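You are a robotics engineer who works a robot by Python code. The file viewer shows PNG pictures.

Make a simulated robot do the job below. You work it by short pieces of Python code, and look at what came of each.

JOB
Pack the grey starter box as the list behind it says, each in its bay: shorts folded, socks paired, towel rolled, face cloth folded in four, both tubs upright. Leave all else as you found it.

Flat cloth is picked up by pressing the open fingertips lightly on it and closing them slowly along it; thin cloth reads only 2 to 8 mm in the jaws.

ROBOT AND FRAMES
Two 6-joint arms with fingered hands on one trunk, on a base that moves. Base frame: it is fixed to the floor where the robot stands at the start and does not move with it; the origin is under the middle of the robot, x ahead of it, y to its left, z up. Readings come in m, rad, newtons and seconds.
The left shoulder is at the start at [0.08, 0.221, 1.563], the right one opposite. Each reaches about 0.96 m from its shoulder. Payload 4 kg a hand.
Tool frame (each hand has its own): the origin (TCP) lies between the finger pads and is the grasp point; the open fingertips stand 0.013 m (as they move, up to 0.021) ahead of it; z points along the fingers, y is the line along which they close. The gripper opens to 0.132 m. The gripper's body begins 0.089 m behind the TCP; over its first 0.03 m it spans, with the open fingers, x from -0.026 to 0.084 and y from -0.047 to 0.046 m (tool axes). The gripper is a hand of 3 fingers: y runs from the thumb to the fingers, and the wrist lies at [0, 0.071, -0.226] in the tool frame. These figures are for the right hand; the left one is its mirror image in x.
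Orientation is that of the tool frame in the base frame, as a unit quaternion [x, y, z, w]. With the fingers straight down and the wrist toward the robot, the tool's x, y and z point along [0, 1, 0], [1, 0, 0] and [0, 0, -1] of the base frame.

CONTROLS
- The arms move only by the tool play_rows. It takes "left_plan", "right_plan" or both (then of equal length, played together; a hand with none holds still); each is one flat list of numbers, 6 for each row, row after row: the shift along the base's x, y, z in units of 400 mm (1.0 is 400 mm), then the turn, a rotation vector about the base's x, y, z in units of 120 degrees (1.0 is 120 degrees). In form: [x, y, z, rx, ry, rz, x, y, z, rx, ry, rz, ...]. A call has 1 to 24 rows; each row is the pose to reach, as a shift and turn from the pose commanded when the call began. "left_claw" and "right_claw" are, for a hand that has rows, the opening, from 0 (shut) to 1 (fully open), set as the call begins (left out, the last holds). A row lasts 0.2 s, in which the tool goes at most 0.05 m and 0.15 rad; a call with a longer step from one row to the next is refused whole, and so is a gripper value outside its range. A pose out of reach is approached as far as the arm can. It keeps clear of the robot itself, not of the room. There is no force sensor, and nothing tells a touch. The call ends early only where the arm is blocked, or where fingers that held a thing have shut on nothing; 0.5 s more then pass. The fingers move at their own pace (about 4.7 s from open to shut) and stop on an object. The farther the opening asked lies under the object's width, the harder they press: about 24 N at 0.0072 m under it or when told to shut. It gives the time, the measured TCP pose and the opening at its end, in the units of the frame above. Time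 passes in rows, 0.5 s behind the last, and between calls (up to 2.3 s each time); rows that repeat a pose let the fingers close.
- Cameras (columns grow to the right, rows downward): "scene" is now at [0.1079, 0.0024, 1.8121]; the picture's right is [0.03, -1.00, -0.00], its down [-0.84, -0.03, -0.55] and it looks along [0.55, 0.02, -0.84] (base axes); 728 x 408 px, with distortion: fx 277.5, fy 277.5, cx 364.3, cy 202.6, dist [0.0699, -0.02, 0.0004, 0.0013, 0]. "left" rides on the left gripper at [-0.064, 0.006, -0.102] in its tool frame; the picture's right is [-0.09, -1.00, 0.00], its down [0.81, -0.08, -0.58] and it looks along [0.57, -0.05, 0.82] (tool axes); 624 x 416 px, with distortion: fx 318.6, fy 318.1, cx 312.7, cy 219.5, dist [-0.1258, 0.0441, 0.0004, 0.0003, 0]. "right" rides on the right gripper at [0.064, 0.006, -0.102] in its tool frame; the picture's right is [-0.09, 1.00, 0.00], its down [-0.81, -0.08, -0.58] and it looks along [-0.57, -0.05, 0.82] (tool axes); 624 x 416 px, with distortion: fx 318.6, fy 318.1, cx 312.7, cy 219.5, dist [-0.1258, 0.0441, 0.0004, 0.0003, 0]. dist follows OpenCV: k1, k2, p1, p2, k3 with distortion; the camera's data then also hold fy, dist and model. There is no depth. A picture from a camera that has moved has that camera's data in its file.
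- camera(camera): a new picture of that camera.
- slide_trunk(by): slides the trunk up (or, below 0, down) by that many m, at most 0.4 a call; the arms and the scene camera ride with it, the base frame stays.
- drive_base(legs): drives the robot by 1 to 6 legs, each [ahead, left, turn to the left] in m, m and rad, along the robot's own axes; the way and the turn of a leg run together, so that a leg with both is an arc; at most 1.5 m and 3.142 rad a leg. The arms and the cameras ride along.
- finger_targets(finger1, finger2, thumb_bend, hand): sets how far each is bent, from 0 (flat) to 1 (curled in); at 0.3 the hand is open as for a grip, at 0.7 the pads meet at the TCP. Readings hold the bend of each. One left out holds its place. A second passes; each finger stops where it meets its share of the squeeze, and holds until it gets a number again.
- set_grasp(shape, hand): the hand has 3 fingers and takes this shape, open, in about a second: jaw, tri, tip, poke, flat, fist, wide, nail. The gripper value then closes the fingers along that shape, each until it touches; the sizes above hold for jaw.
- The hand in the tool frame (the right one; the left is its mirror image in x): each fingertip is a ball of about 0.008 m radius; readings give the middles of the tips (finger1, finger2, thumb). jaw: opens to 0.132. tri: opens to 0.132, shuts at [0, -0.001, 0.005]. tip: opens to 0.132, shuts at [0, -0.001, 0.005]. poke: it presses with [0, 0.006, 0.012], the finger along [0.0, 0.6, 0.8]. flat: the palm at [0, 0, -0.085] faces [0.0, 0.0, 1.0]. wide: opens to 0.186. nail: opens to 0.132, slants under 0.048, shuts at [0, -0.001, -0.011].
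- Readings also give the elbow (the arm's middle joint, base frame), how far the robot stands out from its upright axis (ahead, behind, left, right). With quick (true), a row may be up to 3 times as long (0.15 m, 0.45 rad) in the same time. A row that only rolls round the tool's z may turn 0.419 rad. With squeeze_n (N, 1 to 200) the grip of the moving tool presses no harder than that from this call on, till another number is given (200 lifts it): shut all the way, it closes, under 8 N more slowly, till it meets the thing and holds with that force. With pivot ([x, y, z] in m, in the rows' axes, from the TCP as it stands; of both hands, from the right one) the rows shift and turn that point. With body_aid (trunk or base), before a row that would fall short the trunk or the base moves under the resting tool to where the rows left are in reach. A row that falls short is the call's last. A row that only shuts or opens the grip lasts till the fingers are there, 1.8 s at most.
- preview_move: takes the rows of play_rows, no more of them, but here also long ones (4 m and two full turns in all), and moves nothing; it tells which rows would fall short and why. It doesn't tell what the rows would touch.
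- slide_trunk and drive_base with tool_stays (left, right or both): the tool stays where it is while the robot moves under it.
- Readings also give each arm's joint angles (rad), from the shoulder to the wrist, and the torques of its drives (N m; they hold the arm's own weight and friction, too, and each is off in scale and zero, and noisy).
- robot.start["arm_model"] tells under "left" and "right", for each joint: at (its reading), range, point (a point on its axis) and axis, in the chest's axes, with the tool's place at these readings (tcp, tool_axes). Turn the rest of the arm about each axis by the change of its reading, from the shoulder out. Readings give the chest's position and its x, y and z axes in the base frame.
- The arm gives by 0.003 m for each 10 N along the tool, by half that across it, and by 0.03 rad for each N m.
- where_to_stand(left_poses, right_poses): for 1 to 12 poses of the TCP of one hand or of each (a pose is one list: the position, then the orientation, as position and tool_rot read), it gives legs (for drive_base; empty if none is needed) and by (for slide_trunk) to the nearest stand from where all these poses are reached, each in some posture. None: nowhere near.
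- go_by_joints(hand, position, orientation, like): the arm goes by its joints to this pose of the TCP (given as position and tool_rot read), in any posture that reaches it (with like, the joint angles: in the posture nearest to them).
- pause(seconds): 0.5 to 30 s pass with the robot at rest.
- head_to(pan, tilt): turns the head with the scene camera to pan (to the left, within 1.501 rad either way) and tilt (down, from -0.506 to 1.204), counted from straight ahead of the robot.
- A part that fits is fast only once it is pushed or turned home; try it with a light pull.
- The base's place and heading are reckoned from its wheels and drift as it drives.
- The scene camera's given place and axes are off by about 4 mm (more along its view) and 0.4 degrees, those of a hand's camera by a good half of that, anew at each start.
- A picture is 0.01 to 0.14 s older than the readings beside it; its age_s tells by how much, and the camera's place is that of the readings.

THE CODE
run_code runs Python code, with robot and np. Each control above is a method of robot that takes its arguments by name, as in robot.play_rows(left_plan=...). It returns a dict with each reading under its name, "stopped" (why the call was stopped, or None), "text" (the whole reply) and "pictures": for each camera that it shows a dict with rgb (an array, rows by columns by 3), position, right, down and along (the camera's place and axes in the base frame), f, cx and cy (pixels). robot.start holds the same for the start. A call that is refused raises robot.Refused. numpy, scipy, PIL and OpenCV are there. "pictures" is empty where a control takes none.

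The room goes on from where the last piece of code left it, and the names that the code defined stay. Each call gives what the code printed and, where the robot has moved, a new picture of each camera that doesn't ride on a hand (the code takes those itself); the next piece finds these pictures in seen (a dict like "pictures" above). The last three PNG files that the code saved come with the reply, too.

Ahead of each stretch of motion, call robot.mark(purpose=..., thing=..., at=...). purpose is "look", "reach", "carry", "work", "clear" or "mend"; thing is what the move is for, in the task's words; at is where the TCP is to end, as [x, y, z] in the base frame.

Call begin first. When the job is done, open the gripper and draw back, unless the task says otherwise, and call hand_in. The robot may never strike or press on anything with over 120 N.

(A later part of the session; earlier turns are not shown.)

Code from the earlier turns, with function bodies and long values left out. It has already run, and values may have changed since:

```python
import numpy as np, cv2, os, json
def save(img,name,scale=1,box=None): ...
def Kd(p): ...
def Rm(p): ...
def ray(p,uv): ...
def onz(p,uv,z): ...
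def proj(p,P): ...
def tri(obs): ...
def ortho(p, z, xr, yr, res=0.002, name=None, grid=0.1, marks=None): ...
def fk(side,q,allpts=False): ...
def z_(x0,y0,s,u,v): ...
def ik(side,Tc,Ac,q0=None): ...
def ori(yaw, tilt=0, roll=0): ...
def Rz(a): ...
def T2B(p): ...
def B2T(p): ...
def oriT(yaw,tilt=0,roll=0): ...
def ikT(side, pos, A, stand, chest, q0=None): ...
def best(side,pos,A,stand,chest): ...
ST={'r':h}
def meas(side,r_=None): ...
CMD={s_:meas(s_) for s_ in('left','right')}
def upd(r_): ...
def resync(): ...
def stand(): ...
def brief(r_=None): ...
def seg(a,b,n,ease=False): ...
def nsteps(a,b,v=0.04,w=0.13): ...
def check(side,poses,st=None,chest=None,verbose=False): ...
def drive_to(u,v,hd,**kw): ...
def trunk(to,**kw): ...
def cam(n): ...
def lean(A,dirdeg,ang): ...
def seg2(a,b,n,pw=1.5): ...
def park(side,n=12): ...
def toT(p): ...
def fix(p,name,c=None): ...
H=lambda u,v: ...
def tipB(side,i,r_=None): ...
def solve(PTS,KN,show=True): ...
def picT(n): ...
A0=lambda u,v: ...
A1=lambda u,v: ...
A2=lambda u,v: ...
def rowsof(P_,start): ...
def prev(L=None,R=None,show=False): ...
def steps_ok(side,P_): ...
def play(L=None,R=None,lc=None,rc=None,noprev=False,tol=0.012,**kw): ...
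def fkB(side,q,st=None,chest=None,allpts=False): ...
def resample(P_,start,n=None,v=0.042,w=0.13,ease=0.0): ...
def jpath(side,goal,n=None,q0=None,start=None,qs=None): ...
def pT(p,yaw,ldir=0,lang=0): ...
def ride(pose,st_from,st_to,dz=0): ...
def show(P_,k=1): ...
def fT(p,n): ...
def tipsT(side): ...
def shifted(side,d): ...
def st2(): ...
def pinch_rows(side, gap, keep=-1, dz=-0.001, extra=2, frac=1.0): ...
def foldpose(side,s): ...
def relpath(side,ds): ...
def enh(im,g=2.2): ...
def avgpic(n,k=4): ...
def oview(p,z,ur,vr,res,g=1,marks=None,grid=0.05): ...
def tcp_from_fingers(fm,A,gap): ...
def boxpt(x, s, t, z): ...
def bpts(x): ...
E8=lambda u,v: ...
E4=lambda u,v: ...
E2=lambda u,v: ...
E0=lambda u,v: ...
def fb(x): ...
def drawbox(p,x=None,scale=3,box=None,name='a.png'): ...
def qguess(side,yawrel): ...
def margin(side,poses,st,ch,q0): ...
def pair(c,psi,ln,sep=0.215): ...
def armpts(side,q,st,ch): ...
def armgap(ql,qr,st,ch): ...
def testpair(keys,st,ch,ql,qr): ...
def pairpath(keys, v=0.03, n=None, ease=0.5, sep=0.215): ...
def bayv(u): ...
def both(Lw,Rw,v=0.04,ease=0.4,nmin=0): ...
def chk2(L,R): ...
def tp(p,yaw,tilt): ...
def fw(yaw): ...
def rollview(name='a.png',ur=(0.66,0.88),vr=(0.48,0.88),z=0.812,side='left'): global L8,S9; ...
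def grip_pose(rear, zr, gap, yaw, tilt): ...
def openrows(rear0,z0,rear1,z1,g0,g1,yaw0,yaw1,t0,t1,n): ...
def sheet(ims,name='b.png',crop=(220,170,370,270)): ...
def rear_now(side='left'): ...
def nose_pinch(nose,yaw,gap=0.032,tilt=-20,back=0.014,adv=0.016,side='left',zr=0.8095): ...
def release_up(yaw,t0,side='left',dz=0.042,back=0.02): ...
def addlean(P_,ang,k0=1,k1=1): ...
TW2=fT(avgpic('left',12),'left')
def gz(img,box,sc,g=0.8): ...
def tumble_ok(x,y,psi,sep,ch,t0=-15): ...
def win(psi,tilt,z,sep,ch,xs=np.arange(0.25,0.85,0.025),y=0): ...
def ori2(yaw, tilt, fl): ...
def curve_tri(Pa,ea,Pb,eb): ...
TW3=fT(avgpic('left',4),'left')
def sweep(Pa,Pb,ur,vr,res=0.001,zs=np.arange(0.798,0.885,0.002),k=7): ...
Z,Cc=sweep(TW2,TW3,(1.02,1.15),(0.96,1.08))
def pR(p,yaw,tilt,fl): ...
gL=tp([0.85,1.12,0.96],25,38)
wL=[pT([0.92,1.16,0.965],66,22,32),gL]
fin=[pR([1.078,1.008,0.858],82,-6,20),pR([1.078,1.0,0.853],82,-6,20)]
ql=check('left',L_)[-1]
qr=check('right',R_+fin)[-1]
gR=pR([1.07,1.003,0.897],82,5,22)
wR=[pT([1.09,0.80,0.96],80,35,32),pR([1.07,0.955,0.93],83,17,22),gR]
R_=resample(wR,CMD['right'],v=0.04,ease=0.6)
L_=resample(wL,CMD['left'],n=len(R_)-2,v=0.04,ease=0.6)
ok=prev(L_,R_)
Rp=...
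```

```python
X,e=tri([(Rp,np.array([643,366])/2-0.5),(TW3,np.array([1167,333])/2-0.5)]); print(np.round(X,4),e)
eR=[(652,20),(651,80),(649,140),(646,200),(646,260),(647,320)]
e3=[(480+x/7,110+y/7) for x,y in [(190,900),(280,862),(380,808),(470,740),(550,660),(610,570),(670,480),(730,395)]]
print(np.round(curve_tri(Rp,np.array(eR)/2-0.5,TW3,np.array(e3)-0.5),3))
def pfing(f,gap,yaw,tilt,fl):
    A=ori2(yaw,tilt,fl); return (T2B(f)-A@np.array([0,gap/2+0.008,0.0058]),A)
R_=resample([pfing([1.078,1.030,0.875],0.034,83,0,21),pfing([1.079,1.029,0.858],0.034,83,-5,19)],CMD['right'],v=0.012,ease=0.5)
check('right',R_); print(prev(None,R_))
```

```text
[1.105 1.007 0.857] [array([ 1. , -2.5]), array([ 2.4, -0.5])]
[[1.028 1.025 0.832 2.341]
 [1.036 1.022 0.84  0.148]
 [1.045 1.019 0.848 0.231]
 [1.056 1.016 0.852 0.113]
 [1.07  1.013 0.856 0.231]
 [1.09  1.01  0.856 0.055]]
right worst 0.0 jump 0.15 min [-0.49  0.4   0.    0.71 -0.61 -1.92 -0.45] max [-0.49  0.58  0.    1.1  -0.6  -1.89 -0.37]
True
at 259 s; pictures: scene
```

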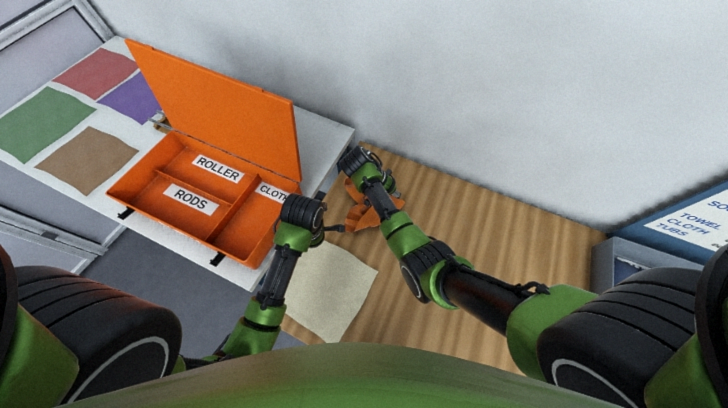

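```python
R_=resample([pfing([1.078,1.0255,0.875],0.034,83,0,21),pfing([1.080,1.0245,0.856],0.034,83,-5,19)],CMD['right'],v=0.012,ease=0.5)
check('right',R_)
play(None,R_); brief(); Rp2=fT(avgpic('right',4),'right'); save(Rp2['rgb'],'a.png',2); print(tipsT('right'))
X,e=tri([(Rp,np.array([643,366])/2-0.5),(TW3,np.array([1167,333])/2-0.5)])
```

```text
right worst 0.0 jump 0.15 min [-0.49  0.4   0.    0.73 -0.62 -1.93 -0.45] max [-0.49  0.57  0.    1.1  -0.6  -1.89 -0.37]
t 260.6 stopped None stand [ 0.519  0.807 26.643] chest 1.4946
  left T [0.849 1.12  0.96 ] err [-0.8  0.3 -0.3] rot 0.1 gap 0.0456 q [-0.32 -0.25  0.    2.1   0.01 -1.89  0.3 ]
  right T [1.074 1.002 0.864] err [-0.8  1.6  0.3] rot 0.2 gap 0.0349 q [-0.48  0.57  0.    0.73 -0.61 -1.89 -0.38]
[array([1.068, 1.027, 0.853]), array([1.09 , 1.025, 0.86 ]), array([1.071, 0.976, 0.862])]
at 261 s; pictures: scene, a.png
```

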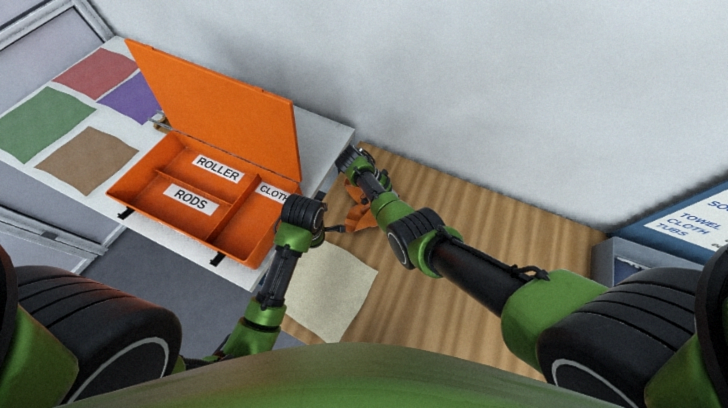

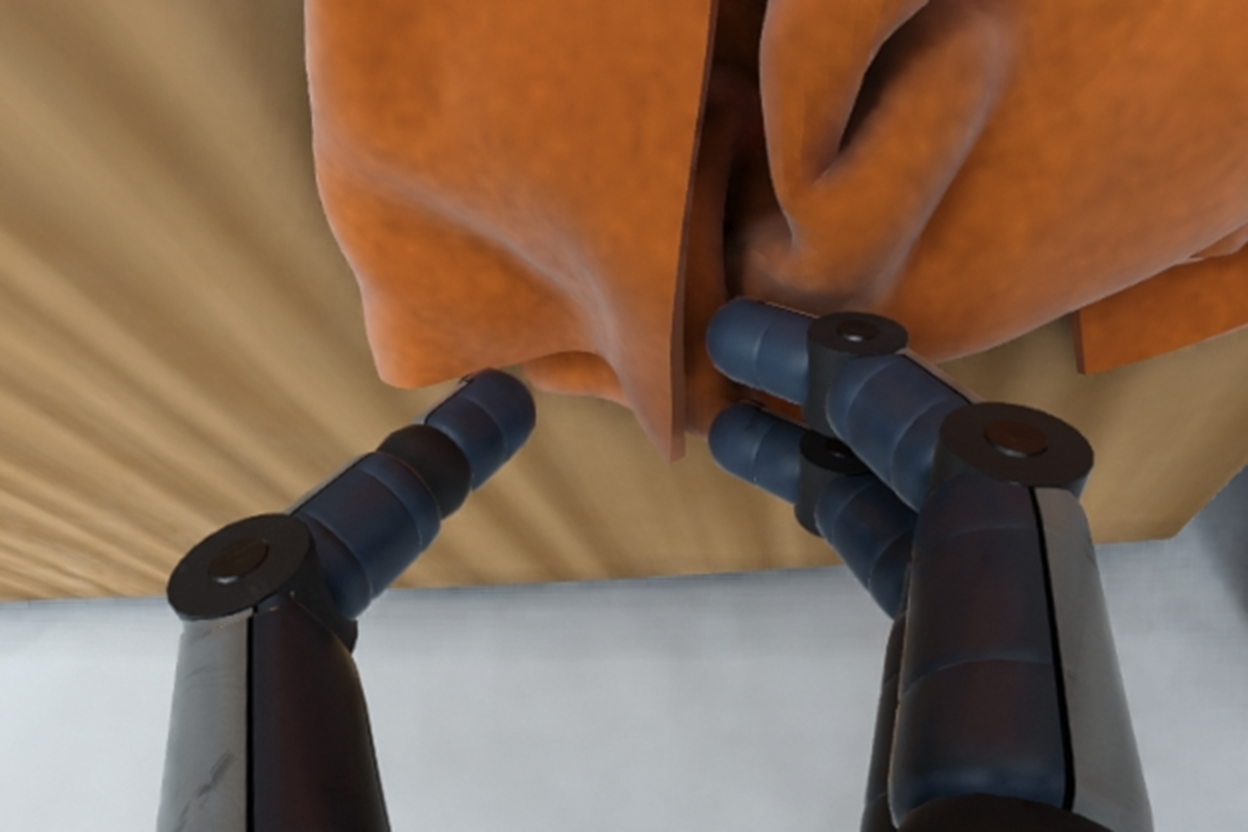

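```python
X,e=tri([(Rp,np.array([644,366])/2-0.5),(Rp2,np.array([677,461])/2-0.5)]); print(np.round(X,4),e)
X,e=tri([(TW3,np.array([1167,333])/2-0.5),(Rp2,np.array([677,461])/2-0.5)]); print(np.round(X,4),e)
X,e=tri([(Rp,np.array([963,261])/2-0.5),(Rp2,np.array([1083,373])/2-0.5)]); print('A',np.round(X,4),e)
save(gz(Rp2['rgb'],(270,110,430,260),7,0.7),'a.png')
```

```text
[1.113 1.005 0.851] [array([-1.2, -0.9]), array([1.3, 1.2])]
[1.105 1.006 0.855] [array([ 1., -0.]), array([ 0.8, -1.1])]
A [1.126 1.114 0.824] [array([-0.2,  0. ]), array([ 0.3, -0. ])]
at 261 s; pictures: a.png
```

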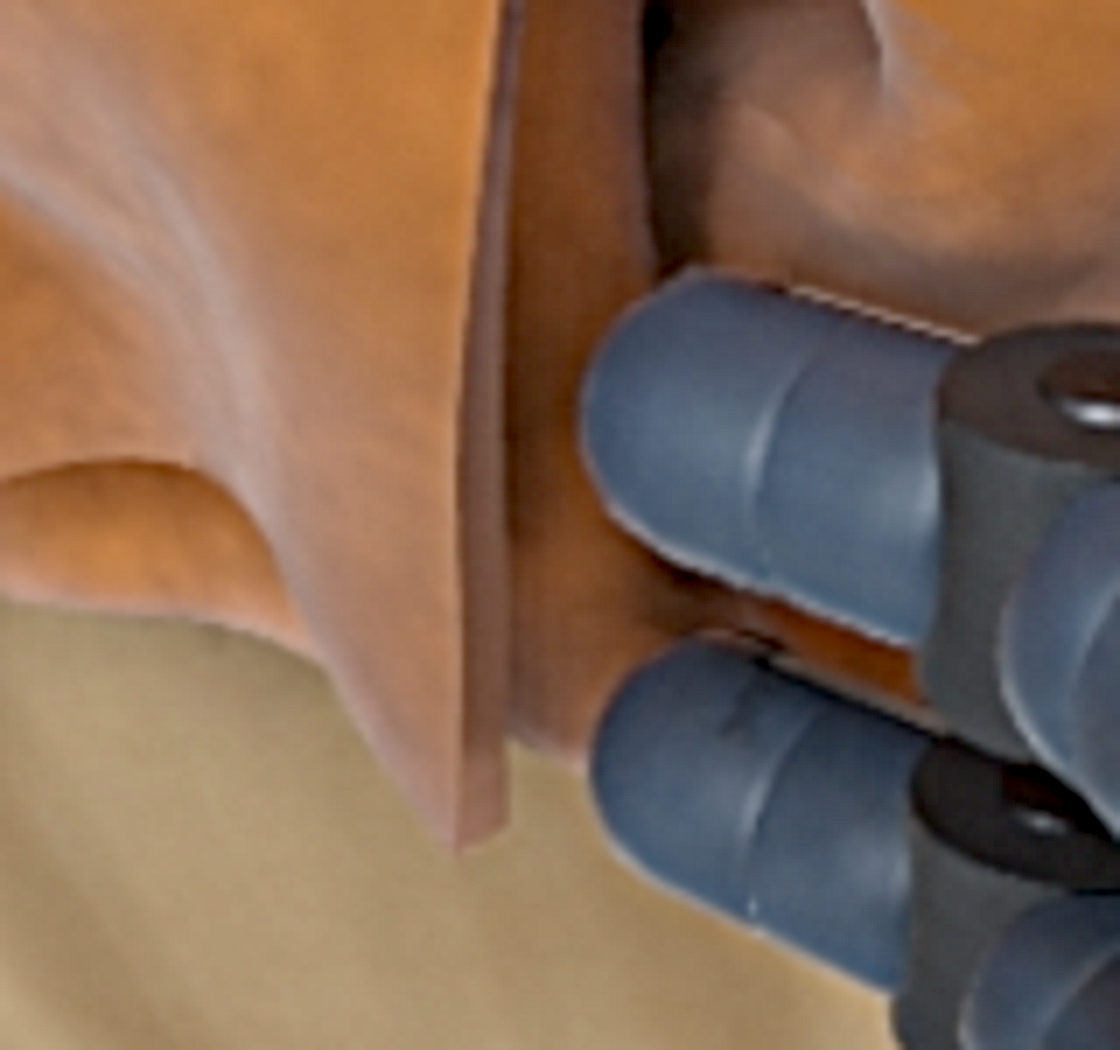

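```python
R_=[pfing([1.082,1.0235,0.851],0.034,83,-6,17),pfing([1.083,1.0215,0.847],0.034,83,-7,16),pfing([1.083,1.018,0.845],0.034,83,-7,15),pfing([1.083,1.014,0.844],0.034,83,-7,15)]
check('right',R_)
play(None,R_); brief(); Rp3=fT(avgpic('right',4),'right'); save(gz(Rp3['rgb'],(200,80,470,280),4,0.7),'a.png'); print(tipsT('right'))
```

```text
right worst 0.0 jump 0.09 min [-0.48  0.62  0.    0.54 -0.58 -1.87 -0.39] max [-0.45  0.66  0.    0.63 -0.57 -1.84 -0.36]
t 262.1 stopped None stand [ 0.519  0.807 26.643] chest 1.4946
  left T [0.849 1.12  0.96 ] err [-0.7  0.4 -0.4] rot 0.1 gap 0.0456 q [-0.32 -0.25  0.    2.1   0.01 -1.89  0.3 ]
  right T [1.077 0.992 0.853] err [-0.6  1.7  0.3] rot 0.4 gap 0.0349 q [-0.45  0.64  0.    0.56 -0.58 -1.85 -0.39]
[array([1.071, 1.017, 0.842]), array([1.093, 1.014, 0.848]), array([1.074, 0.965, 0.852])]
at 262 s; pictures: scene, a.png
```

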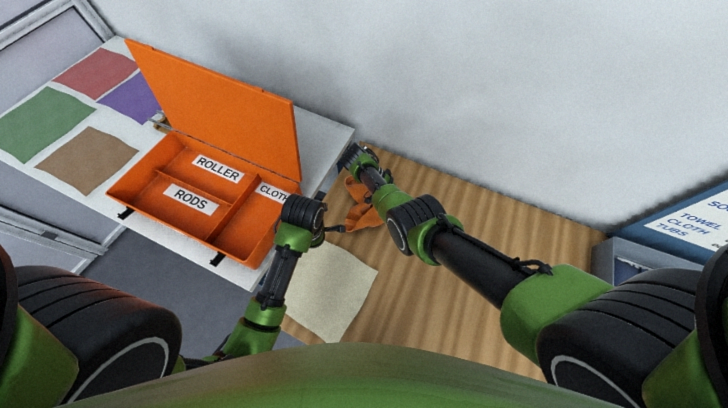

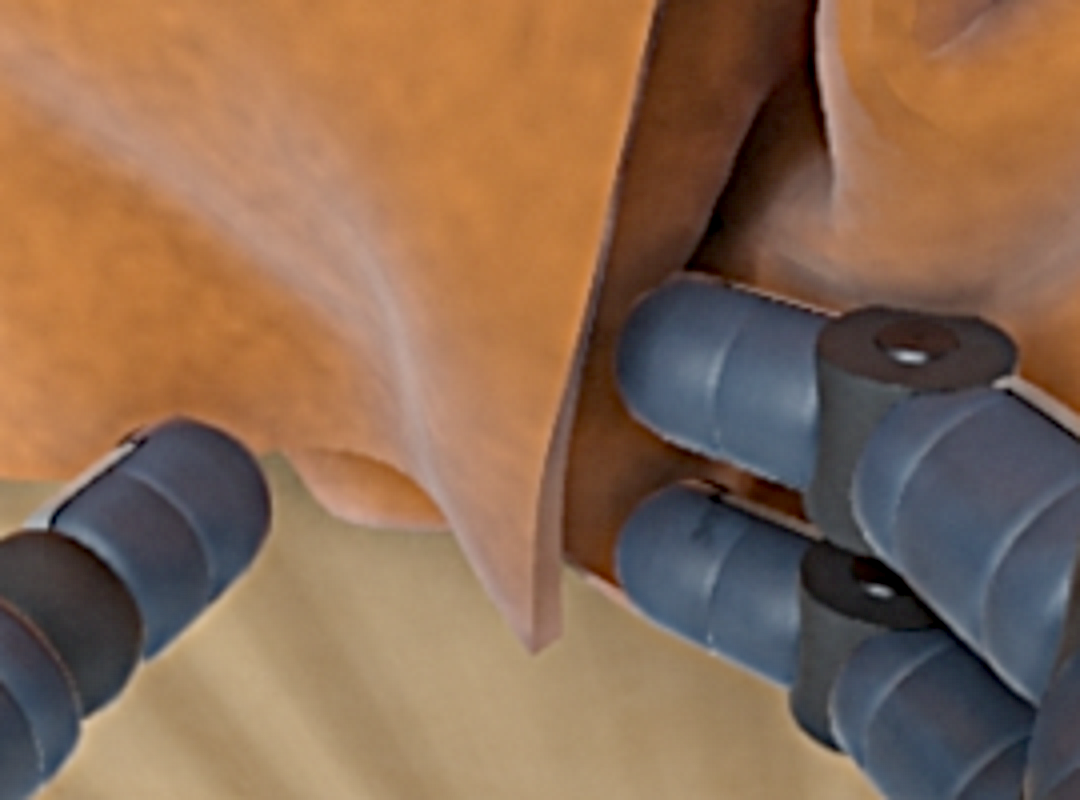

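```python
def on_u(P,px,u):
    d=ray(P,np.array(px,float))[0]; o=np.array(P['position']); return o+d*(u-o[0])/d[0]
print(np.round(Rp3['position'],3))
for u in (1.10,1.106,1.112): print(u,np.round(on_u(Rp3,(200+543/4-0.5,80+645/4-0.5),u),4),np.round(on_u(Rp2,(338,230),u),4),np.round(on_u(Rp,(321.5,182.5),u),4))
for u in (1.07,1.08,1.09): print(u,np.round(on_u(Rp3,(200+570/4-0.5,80+400/4-0.5),u),4))
print([np.round(proj(Rp3,t)[0],1) for t in tipsT('right')], (200+680/4,80+355/4),(200+678/4,80+555/4),(200+205/4,80+495/4))
Lp=fT(avgpic('left',4),'left'); S=fT(avgpic('scene',6),'scene'); save(gz(S['rgb'],(325,140,415,240),8),'a.png')
```

```text
[0.989 1.021 0.935]
1.1 [1.1   0.996 0.854] [1.1   1.007 0.859] [1.1   1.006 0.862]
1.106 [1.106 0.994 0.85 ] [1.106 1.006 0.855] [1.106 1.006 0.857]
1.112 [1.112 0.993 0.846] [1.112 1.004 0.851] [1.112 1.006 0.852]
1.07 [1.07  1.004 0.848]
1.08 [1.08  1.002 0.838]
1.09 [1.09  0.999 0.827]
[array([377.5, 165.6]), array([376.8, 215. ]), array([249.7, 202.8])] (370.0, 168.75) (369.5, 218.75) (251.25, 203.75)
at 262 s; pictures: a.png
```

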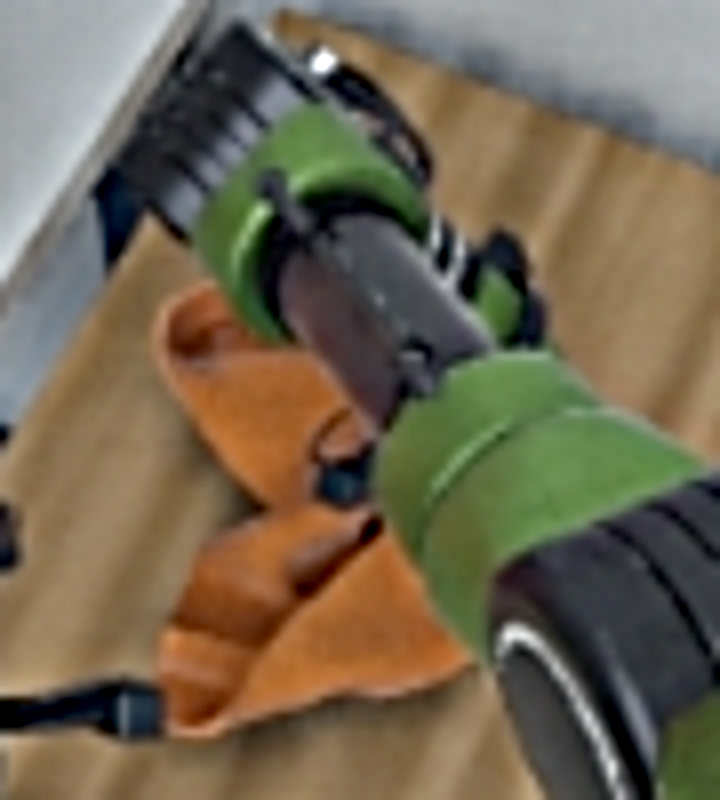

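```python
R0=[pfing([1.083,1.0145,0.841],0.034,82,-4,15),pfing([1.083,1.015,0.8385],0.034,82,-1,15)]
play(None,R0)
R_=[pfing([1.083,1.015,0.8385+0.0003*i],max(0.034-0.0056*i,0.003),82,-1,15) for i in range(1,7)]; R_+=[R_[-1]]*2
play(None,R_,rc=0); brief(); Rp4=fT(avgpic('right',4),'right'); save(gz(Rp4['rgb'],(200,80,470,300),4,0.7),'a.png'); print(tipsT('right'))
```

```text
t 265.3 stopped None stand [ 0.519  0.807 26.643] chest 1.4946
  left T [0.849 1.12  0.96 ] err [-0.7  0.4 -0.4] rot 0.1 gap 0.0456 q [-0.32 -0.25  0.    2.1   0.01 -1.89  0.3 ]
  right T [1.08  1.008 0.846] err [-0.5  2.   0.1] rot 0.3 gap 0.0 q [-0.45  0.6   0.    0.65 -0.54 -1.79 -0.39]
[array([1.071, 1.016, 0.838]), array([1.094, 1.012, 0.842]), array([1.079, 0.997, 0.842])]
at 266 s; pictures: scene, a.png
```

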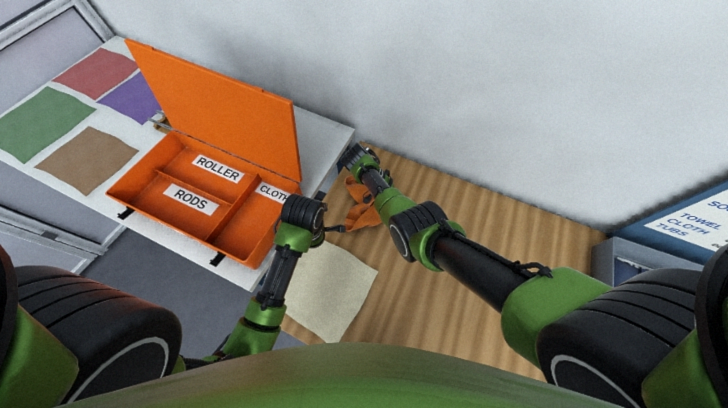

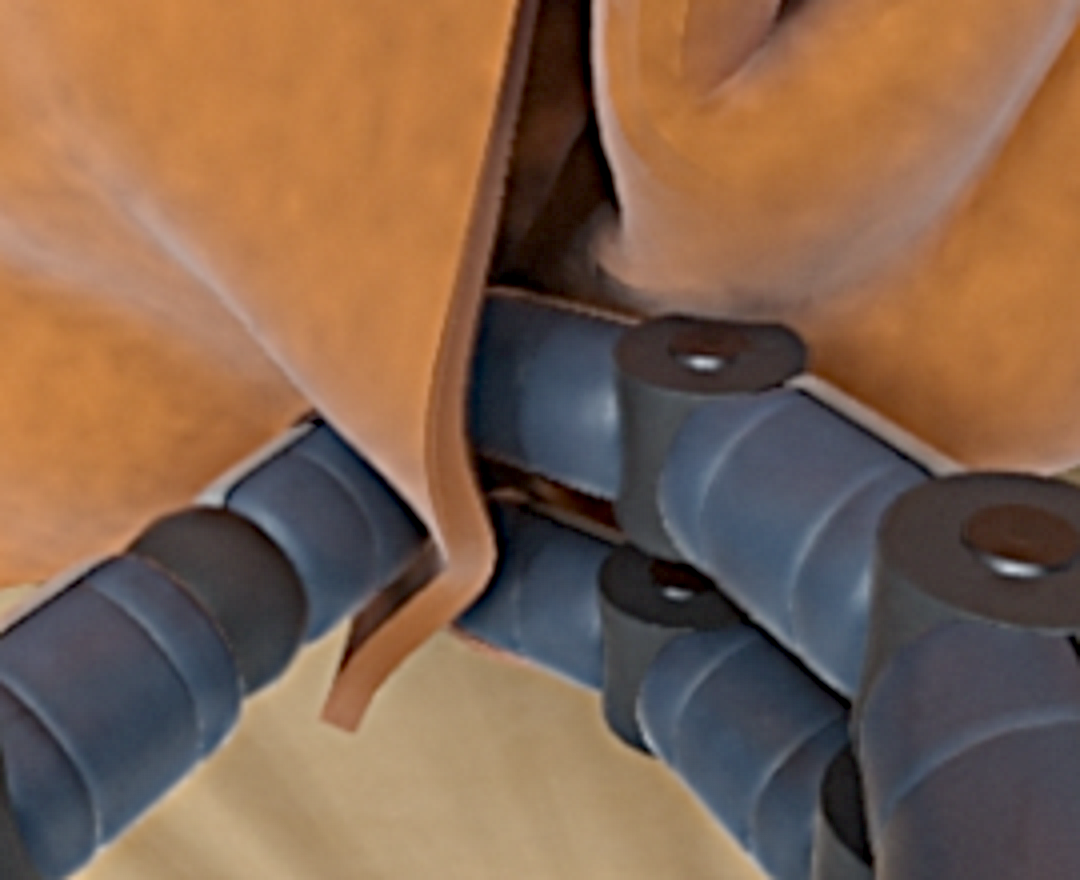

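```python
robot.mark(purpose="work",thing="orange towel: spread it out",at=[float(x) for x in T2B([0.96,0.91,0.94])])
w=[pR([1.078,1.004,0.862],81,3,15),pR([1.066,0.992,0.89],76,13,13),pR([1.045,0.972,0.915],66,23,10)]
R_=resample(w,CMD['right'],v=0.016,w=0.1,ease=0.5); chk2([CMD['left']],R_)
play(None,R_); brief(); Rp4=fT(avgpic('right',4),'right'); save(Rp4['rgb'],'a.png',1.6)
S=fT(avgpic('scene',6),'scene'); save(gz(S['rgb'],(325,140,435,250),8),'b.png')
```

```text
left worst 0.0 jump 0 min [-0.31 -0.25  0.    2.11  0.01 -1.89  0.29] max [-0.31 -0.25  0.    2.11  0.01 -1.89  0.29]
right worst 0.0 jump 0.16 min [-0.44  0.16  0.    0.78 -0.52 -1.95 -0.49] max [-0.35  0.54  0.    1.57 -0.28 -1.83 -0.39]
arm gap 0.093 rows 8
t 267.7 stopped None stand [ 0.519  0.807 26.643] chest 1.4947
  left T [0.849 1.12  0.96 ] err [-0.6 -0.2 -0.2] rot 0.1 gap 0.0456 q [-0.32 -0.24  0.    2.1   0.01 -1.89  0.3 ]
  right T [1.044 0.973 0.916] err [-0.8  1.   1.1] rot 0.3 gap 0.0 q [-0.34  0.16  0.    1.57 -0.29 -1.94 -0.4 ]
at 268 s; pictures: scene, a.png, b.png
```

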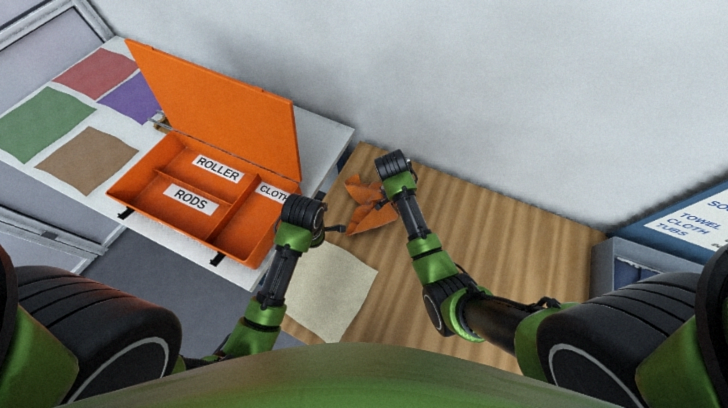

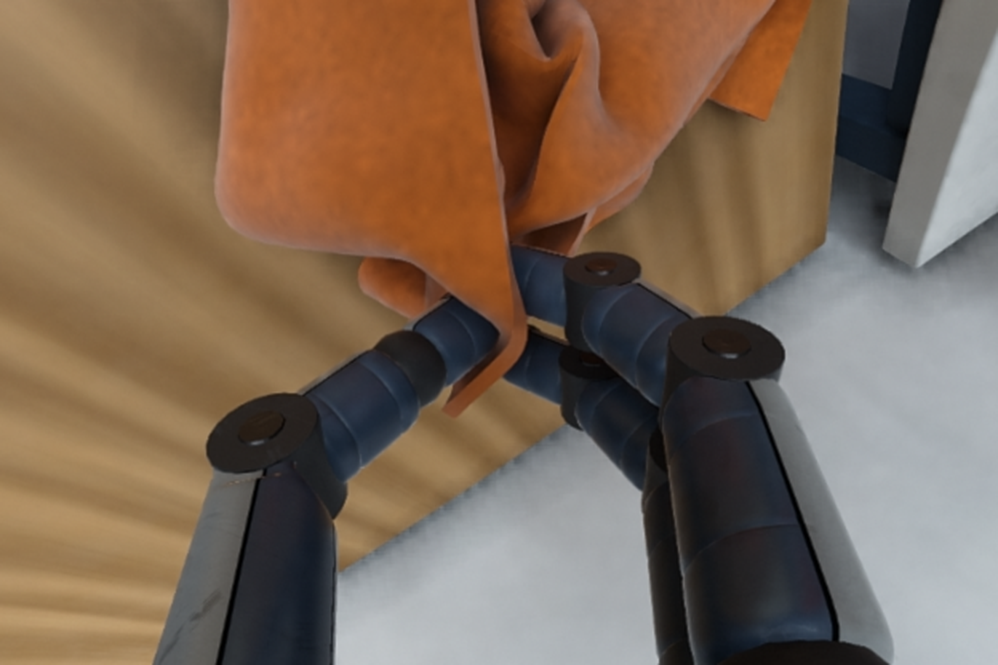

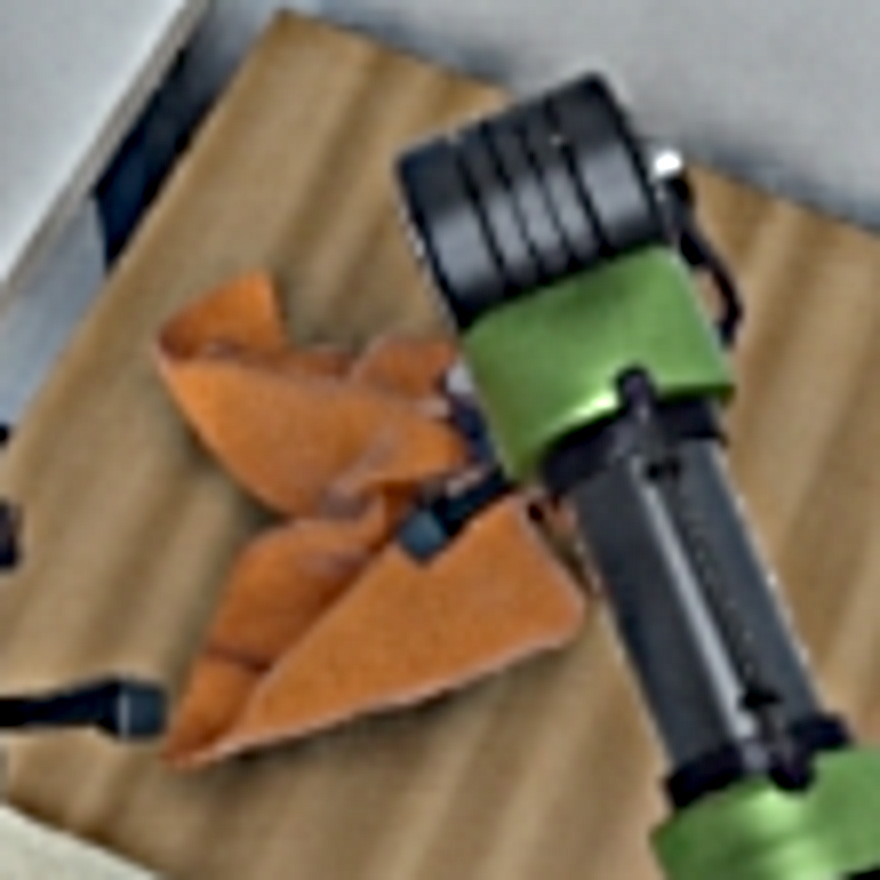

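```python
w=[pR([1.015,0.94,0.935],50,32,6),pR([0.98,0.91,0.945],33,37,2),pR([0.955,0.895,0.945],24,38,0)]
R_=resample(w,CMD['right'],v=0.02,w=0.11,ease=0.5); chk2([CMD['left']],R_)
play(None,R_); brief(); Rp4=fT(avgpic('right',4),'right'); Lp=fT(avgpic('left',4),'left'); save(Lp['rgb'],'a.png',1.6); save(Rp4['rgb'],'c.png',1.6)
S=fT(avgpic('scene',6),'scene'); save(gz(S['rgb'],(325,150,435,260),8),'b.png')
```

```text
left worst 0.0 jump 0 min [-0.31 -0.25  0.    2.11  0.01 -1.89  0.29] max [-0.31 -0.25  0.    2.11  0.01 -1.89  0.29]
right worst 0.0 jump 0.11 min [-0.39 -0.26  0.    1.61 -0.25 -1.95 -0.35] max [-0.32  0.13  0.    2.07  0.02 -1.85  0.44]
arm gap 0.076 rows 10
t 270.6 stopped None stand [ 0.519  0.807 26.643] chest 1.4946
  left T [0.85 1.12 0.96] err [-0.4 -0.1 -0.3] rot 0.1 gap 0.0456 q [-0.32 -0.24  0.    2.1   0.01 -1.89  0.3 ]
  right T [0.954 0.896 0.946] err [-1.   1.1  0.6] rot 0.4 gap 0.0 q [-0.38 -0.25  0.    2.06  0.01 -1.85  0.43]
at 271 s; pictures: scene, a.png, c.png, b.png
```

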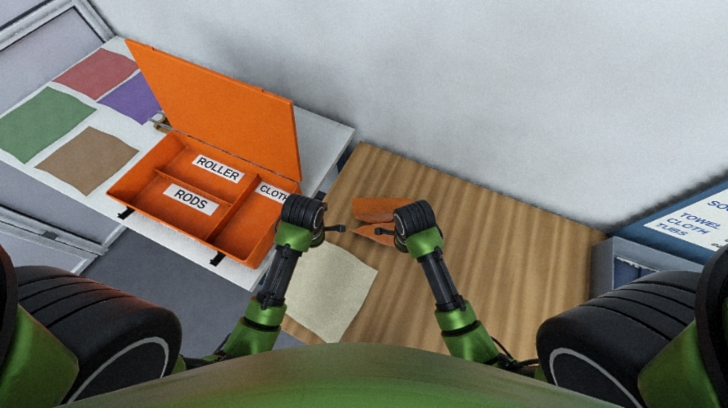

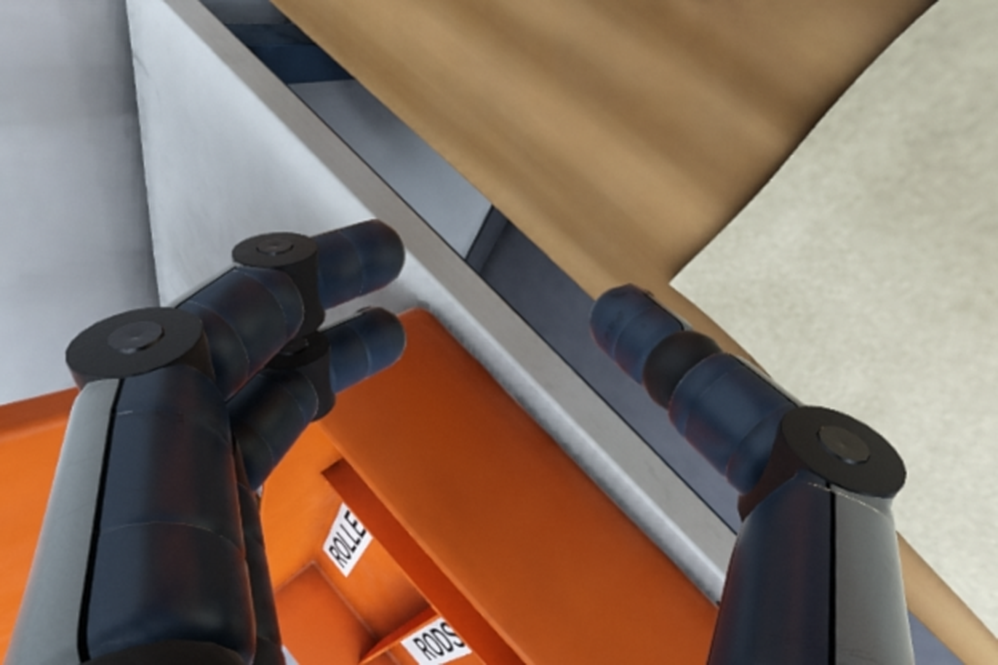

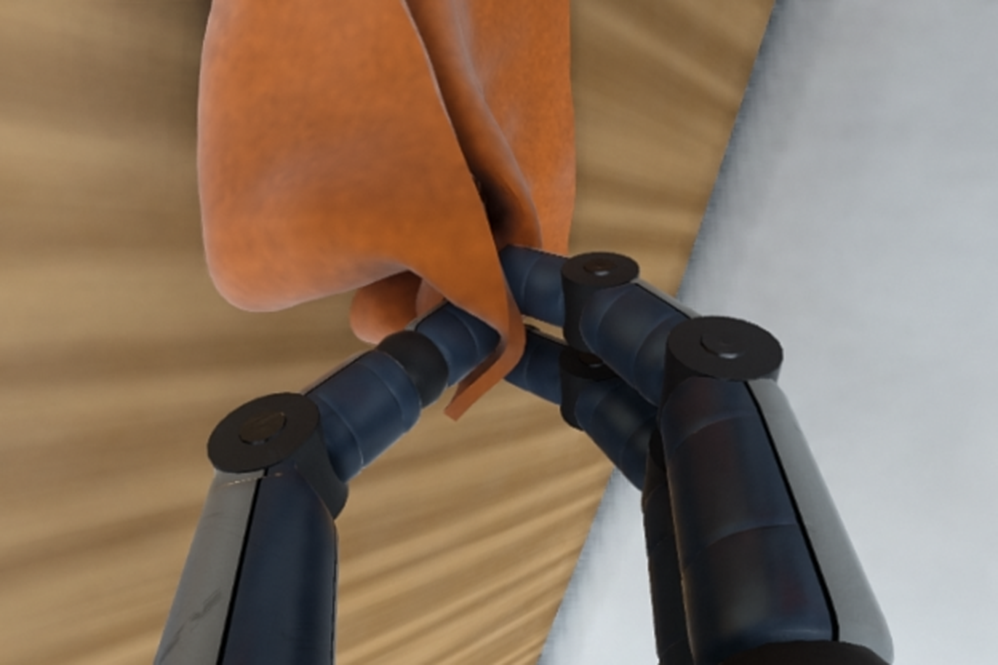

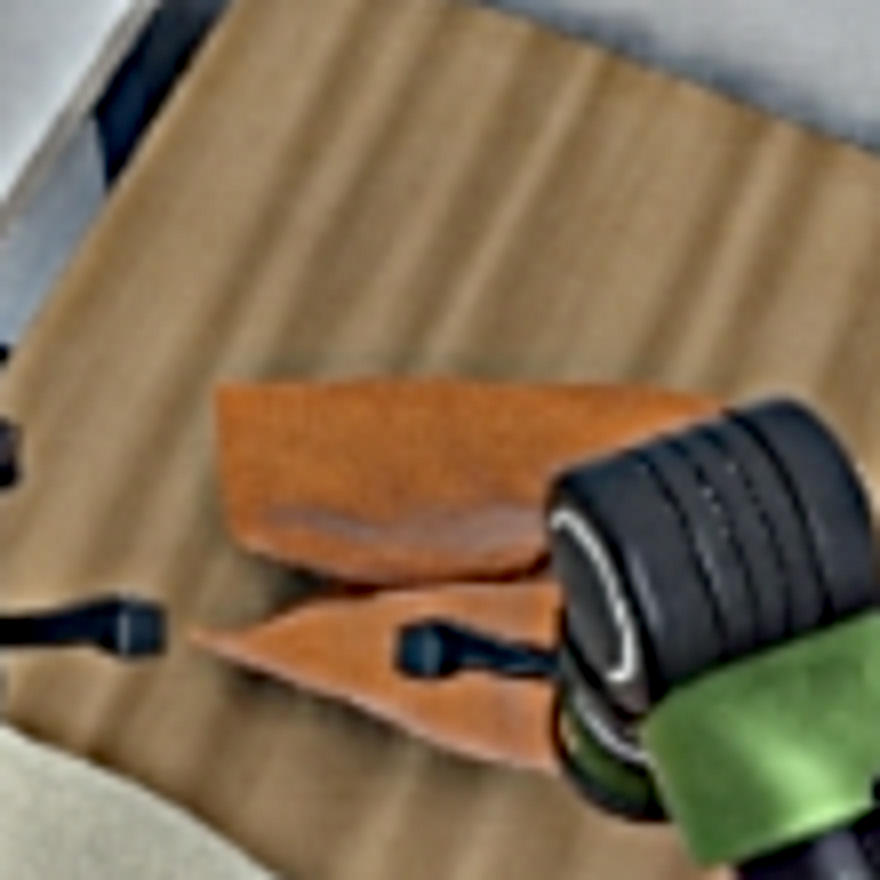

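```python
Rp4=fT(avgpic('right',10),'right')
save(gz(Rp4['rgb'],(190,110,390,280),6,0.6),'a.png')
save(oview(S,0.81,(0.8,1.14),(0.75,1.15),0.0005,1.2),'b.png')
print(np.round(Rp4['position'],3))
```

```text
[0.873 0.932 1.031]
at 271 s; pictures: a.png, b.png
```

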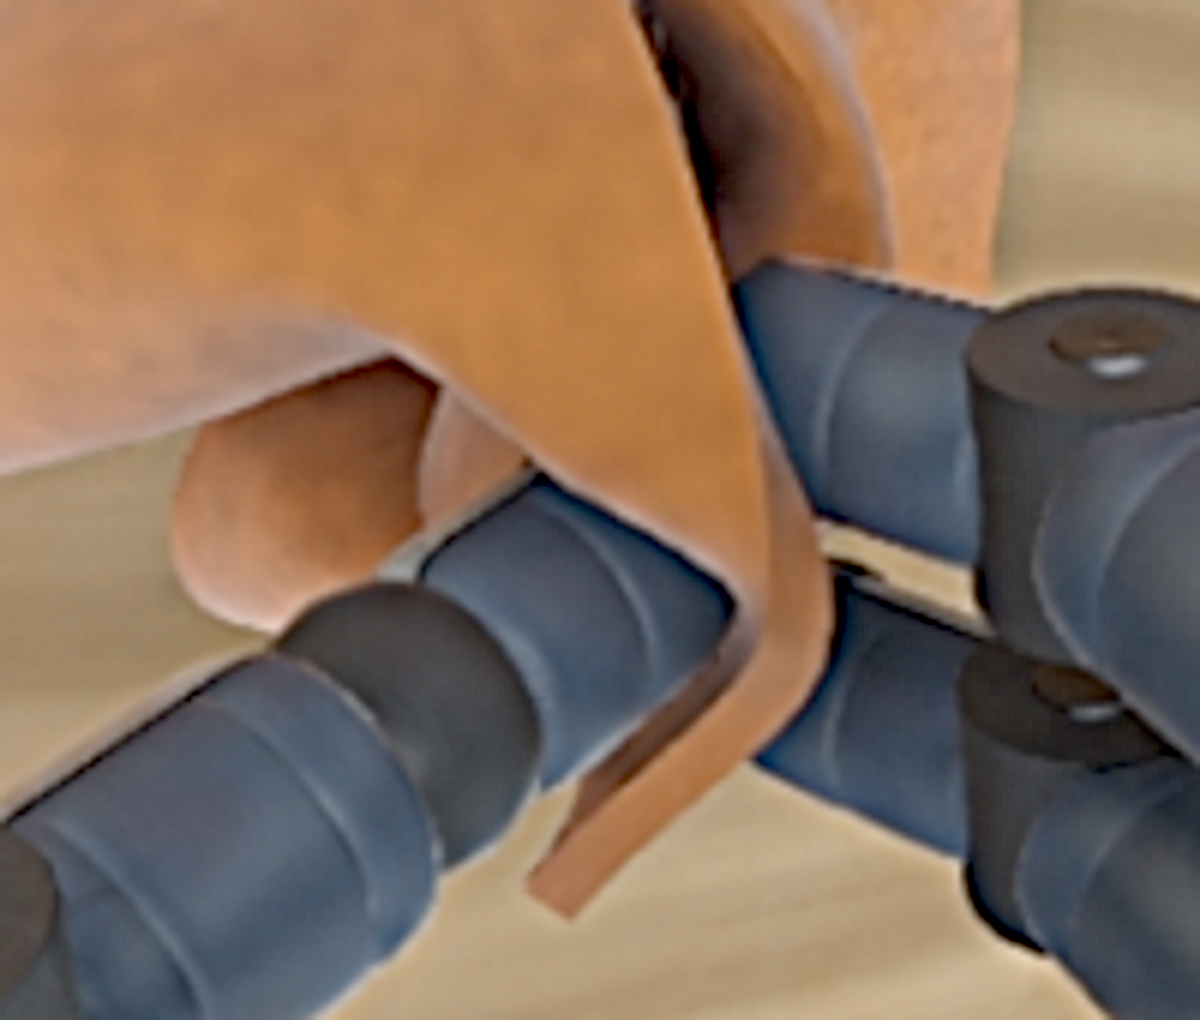

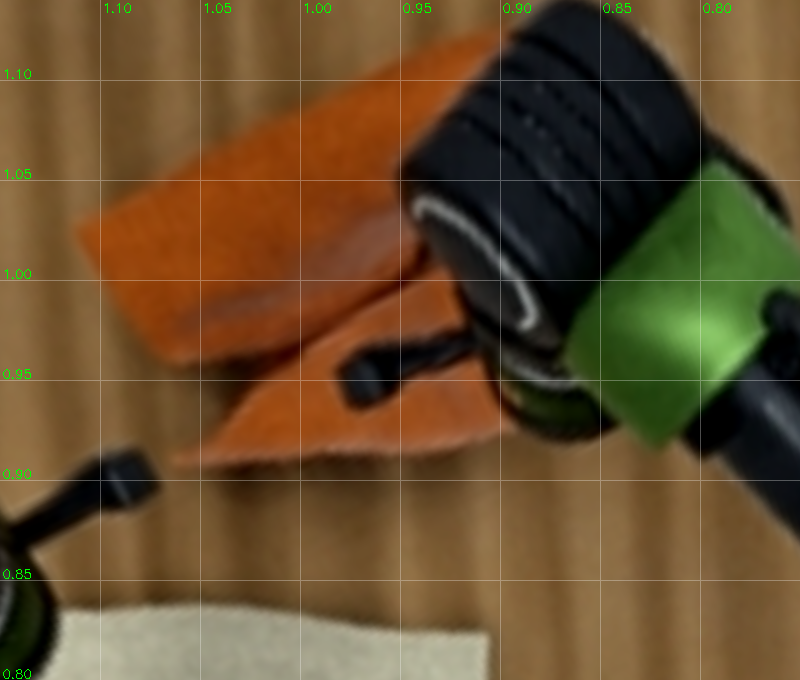

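```python
ql=np.array(ST['r']['left_joint angles']); qr=np.array(ST['r']['right_joint angles'])
psi=25; e1=np.array([np.cos(np.radians(psi)),np.sin(np.radians(psi)),0])
for back in (0,0.03,0.06,0.09):
    c=np.array([1.08,0.992,0.8165])-e1*(0.037+back)
    s=''
    for ch in (1.495,1.52,1.54,1.56,1.58):
        l_,r_=pair(c,psi,0,0.21)
        ml,_=margin('left',[l_],stand(),ch,ql); mr,_=margin('right',[r_],stand(),ch,qr); s+='  %.3f: %5.2f %5.2f'%(ch,ml,mr)
    print(back,s)
```

```text
0   1.495: -0.06  0.06  1.520: -0.17  0.08  1.540: -0.26 -0.04  1.560: -0.36 -0.14  1.580: -0.46 -0.24
0.03   1.495:  0.11 -0.05  1.520: -0.02  0.08  1.540: -0.12  0.13  1.560: -0.21  0.00  1.580: -0.31 -0.10
0.06   1.495:  0.06 -0.17  1.520:  0.14  0.02  1.540:  0.05  0.10  1.560: -0.07  0.16  1.580: -0.17  0.07
0.09   1.495:  0.01 -0.25  1.520:  0.10 -0.06  1.540:  0.17  0.05  1.560:  0.09  0.13  1.580: -0.04  0.18
at 271 s; pictures: none, as the robot has not moved
```

```python
robot.mark(purpose="mend",thing="orange towel: lay down the doubled grip",at=[float(x) for x in T2B([0.872,0.812,0.862])])
w=[pR([0.915,0.855,0.925],26,36,0),pR([0.888,0.828,0.893],28,33,0),pR([0.872,0.812,0.862],30,28,0)]
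R_=resample(w,CMD['right'],v=0.022,w=0.11,ease=0.6); chk2([CMD['left']],R_)
play(None,R_); brief(); Rp4=fT(avgpic('right',4),'right'); save(Rp4['rgb'],'c.png',1.6)
S=fT(avgpic('scene',6),'scene'); save(oview(S,0.805,(0.72,1.16),(0.68,1.15),0.0005,1.2),'b.png')
```

```text
left worst 0.0 jump 0 min [-0.31 -0.25  0.    2.11  0.01 -1.89  0.29] max [-0.31 -0.25  0.    2.11  0.01 -1.89  0.29]
right worst 0.0 jump 0.04 min [-0.39 -0.48  0.    2.02  0.02 -1.84  0.27] max [-0.33 -0.28  0.    2.12  0.06 -1.73  0.44]
arm gap 0.08 rows 10
t 273.3 stopped None stand [ 0.519  0.807 26.643] chest 1.4946
  left T [0.849 1.12  0.96 ] err [-0.7 -0.3 -0.2] rot 0.3 gap 0.0456 q [-0.32 -0.24  0.    2.1   0.01 -1.89  0.3 ]
  right T [0.872 0.813 0.863] err [-0.5  1.1  0.7] rot 0.3 gap 0.0 q [-0.31 -0.48  0.    2.01  0.05 -1.74  0.26]
at 273 s; pictures: scene, c.png, b.png
```

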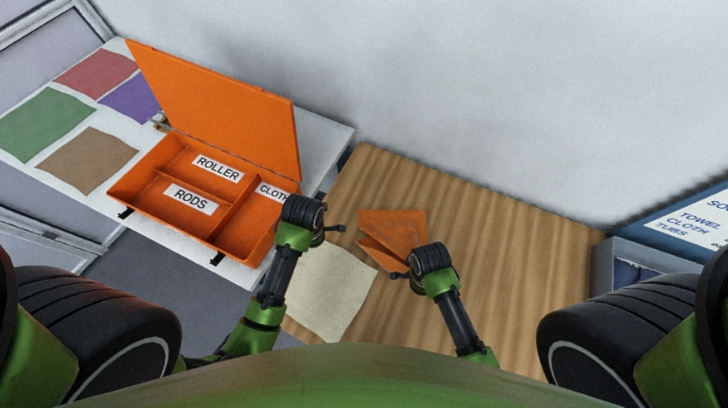

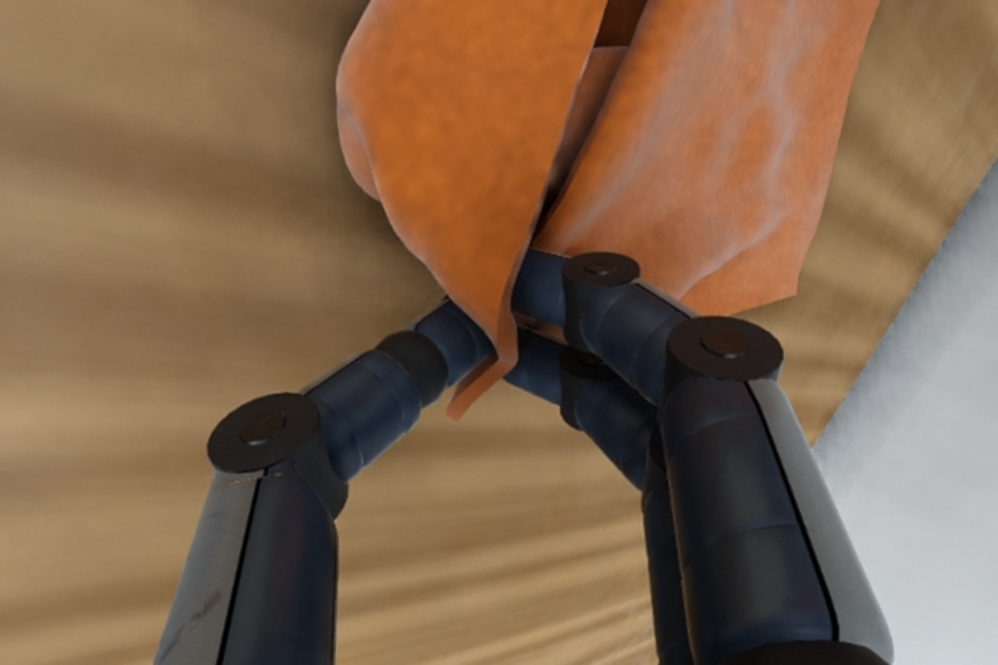

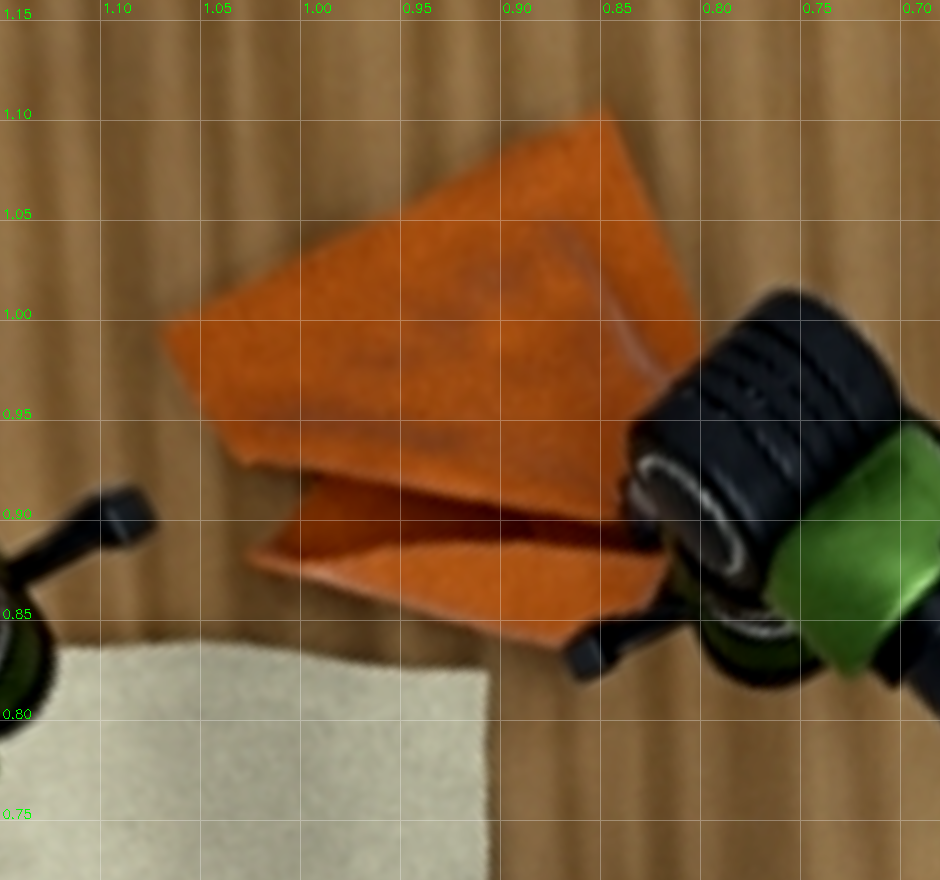

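```python
robot.mark(purpose="clear",thing="orange towel",at=[float(x) for x in T2B([0.872,0.80,0.94])])
p0=B2T(CMD['right'][0])
R_=[pR(p0+[0,dv,dz],30,t,0) for dv,dz,t in[(0,0,28),(0,0.001,27),(0,0.002,26),(-0.001,0.004,25),(-0.002,0.008,24),(-0.004,0.015,24),(-0.007,0.024,24),(-0.01,0.034,25),(-0.012,0.04,26)]]
play(None,R_,rc=0.04/0.132)
r=trunk(1.545); print(r['stopped'])
Rp4=fT(avgpic('right',4),'right'); resync(); brief(); save(Rp4['rgb'],'c.png',1.6)
S=fT(avgpic('scene',8),'scene'); save(oview(S,0.805,(0.72,1.16),(0.68,1.15),0.0005,1.2),'b.png')
```

```text
None
t 277.6 stopped None stand [ 0.519  0.807 26.643] chest 1.545
  left T [0.849 1.119 1.01 ] err [0. 0. 0.] rot 0.0 gap 0.0456 q [-0.32 -0.24  0.    2.1   0.01 -1.89  0.3 ]
  right T [0.871 0.801 0.952] err [0. 0. 0.] rot 0.0 gap 0.0403 q [-0.26 -0.49  0.    2.14  0.05 -1.89  0.21]
at 278 s; pictures: scene, c.png, b.png
```

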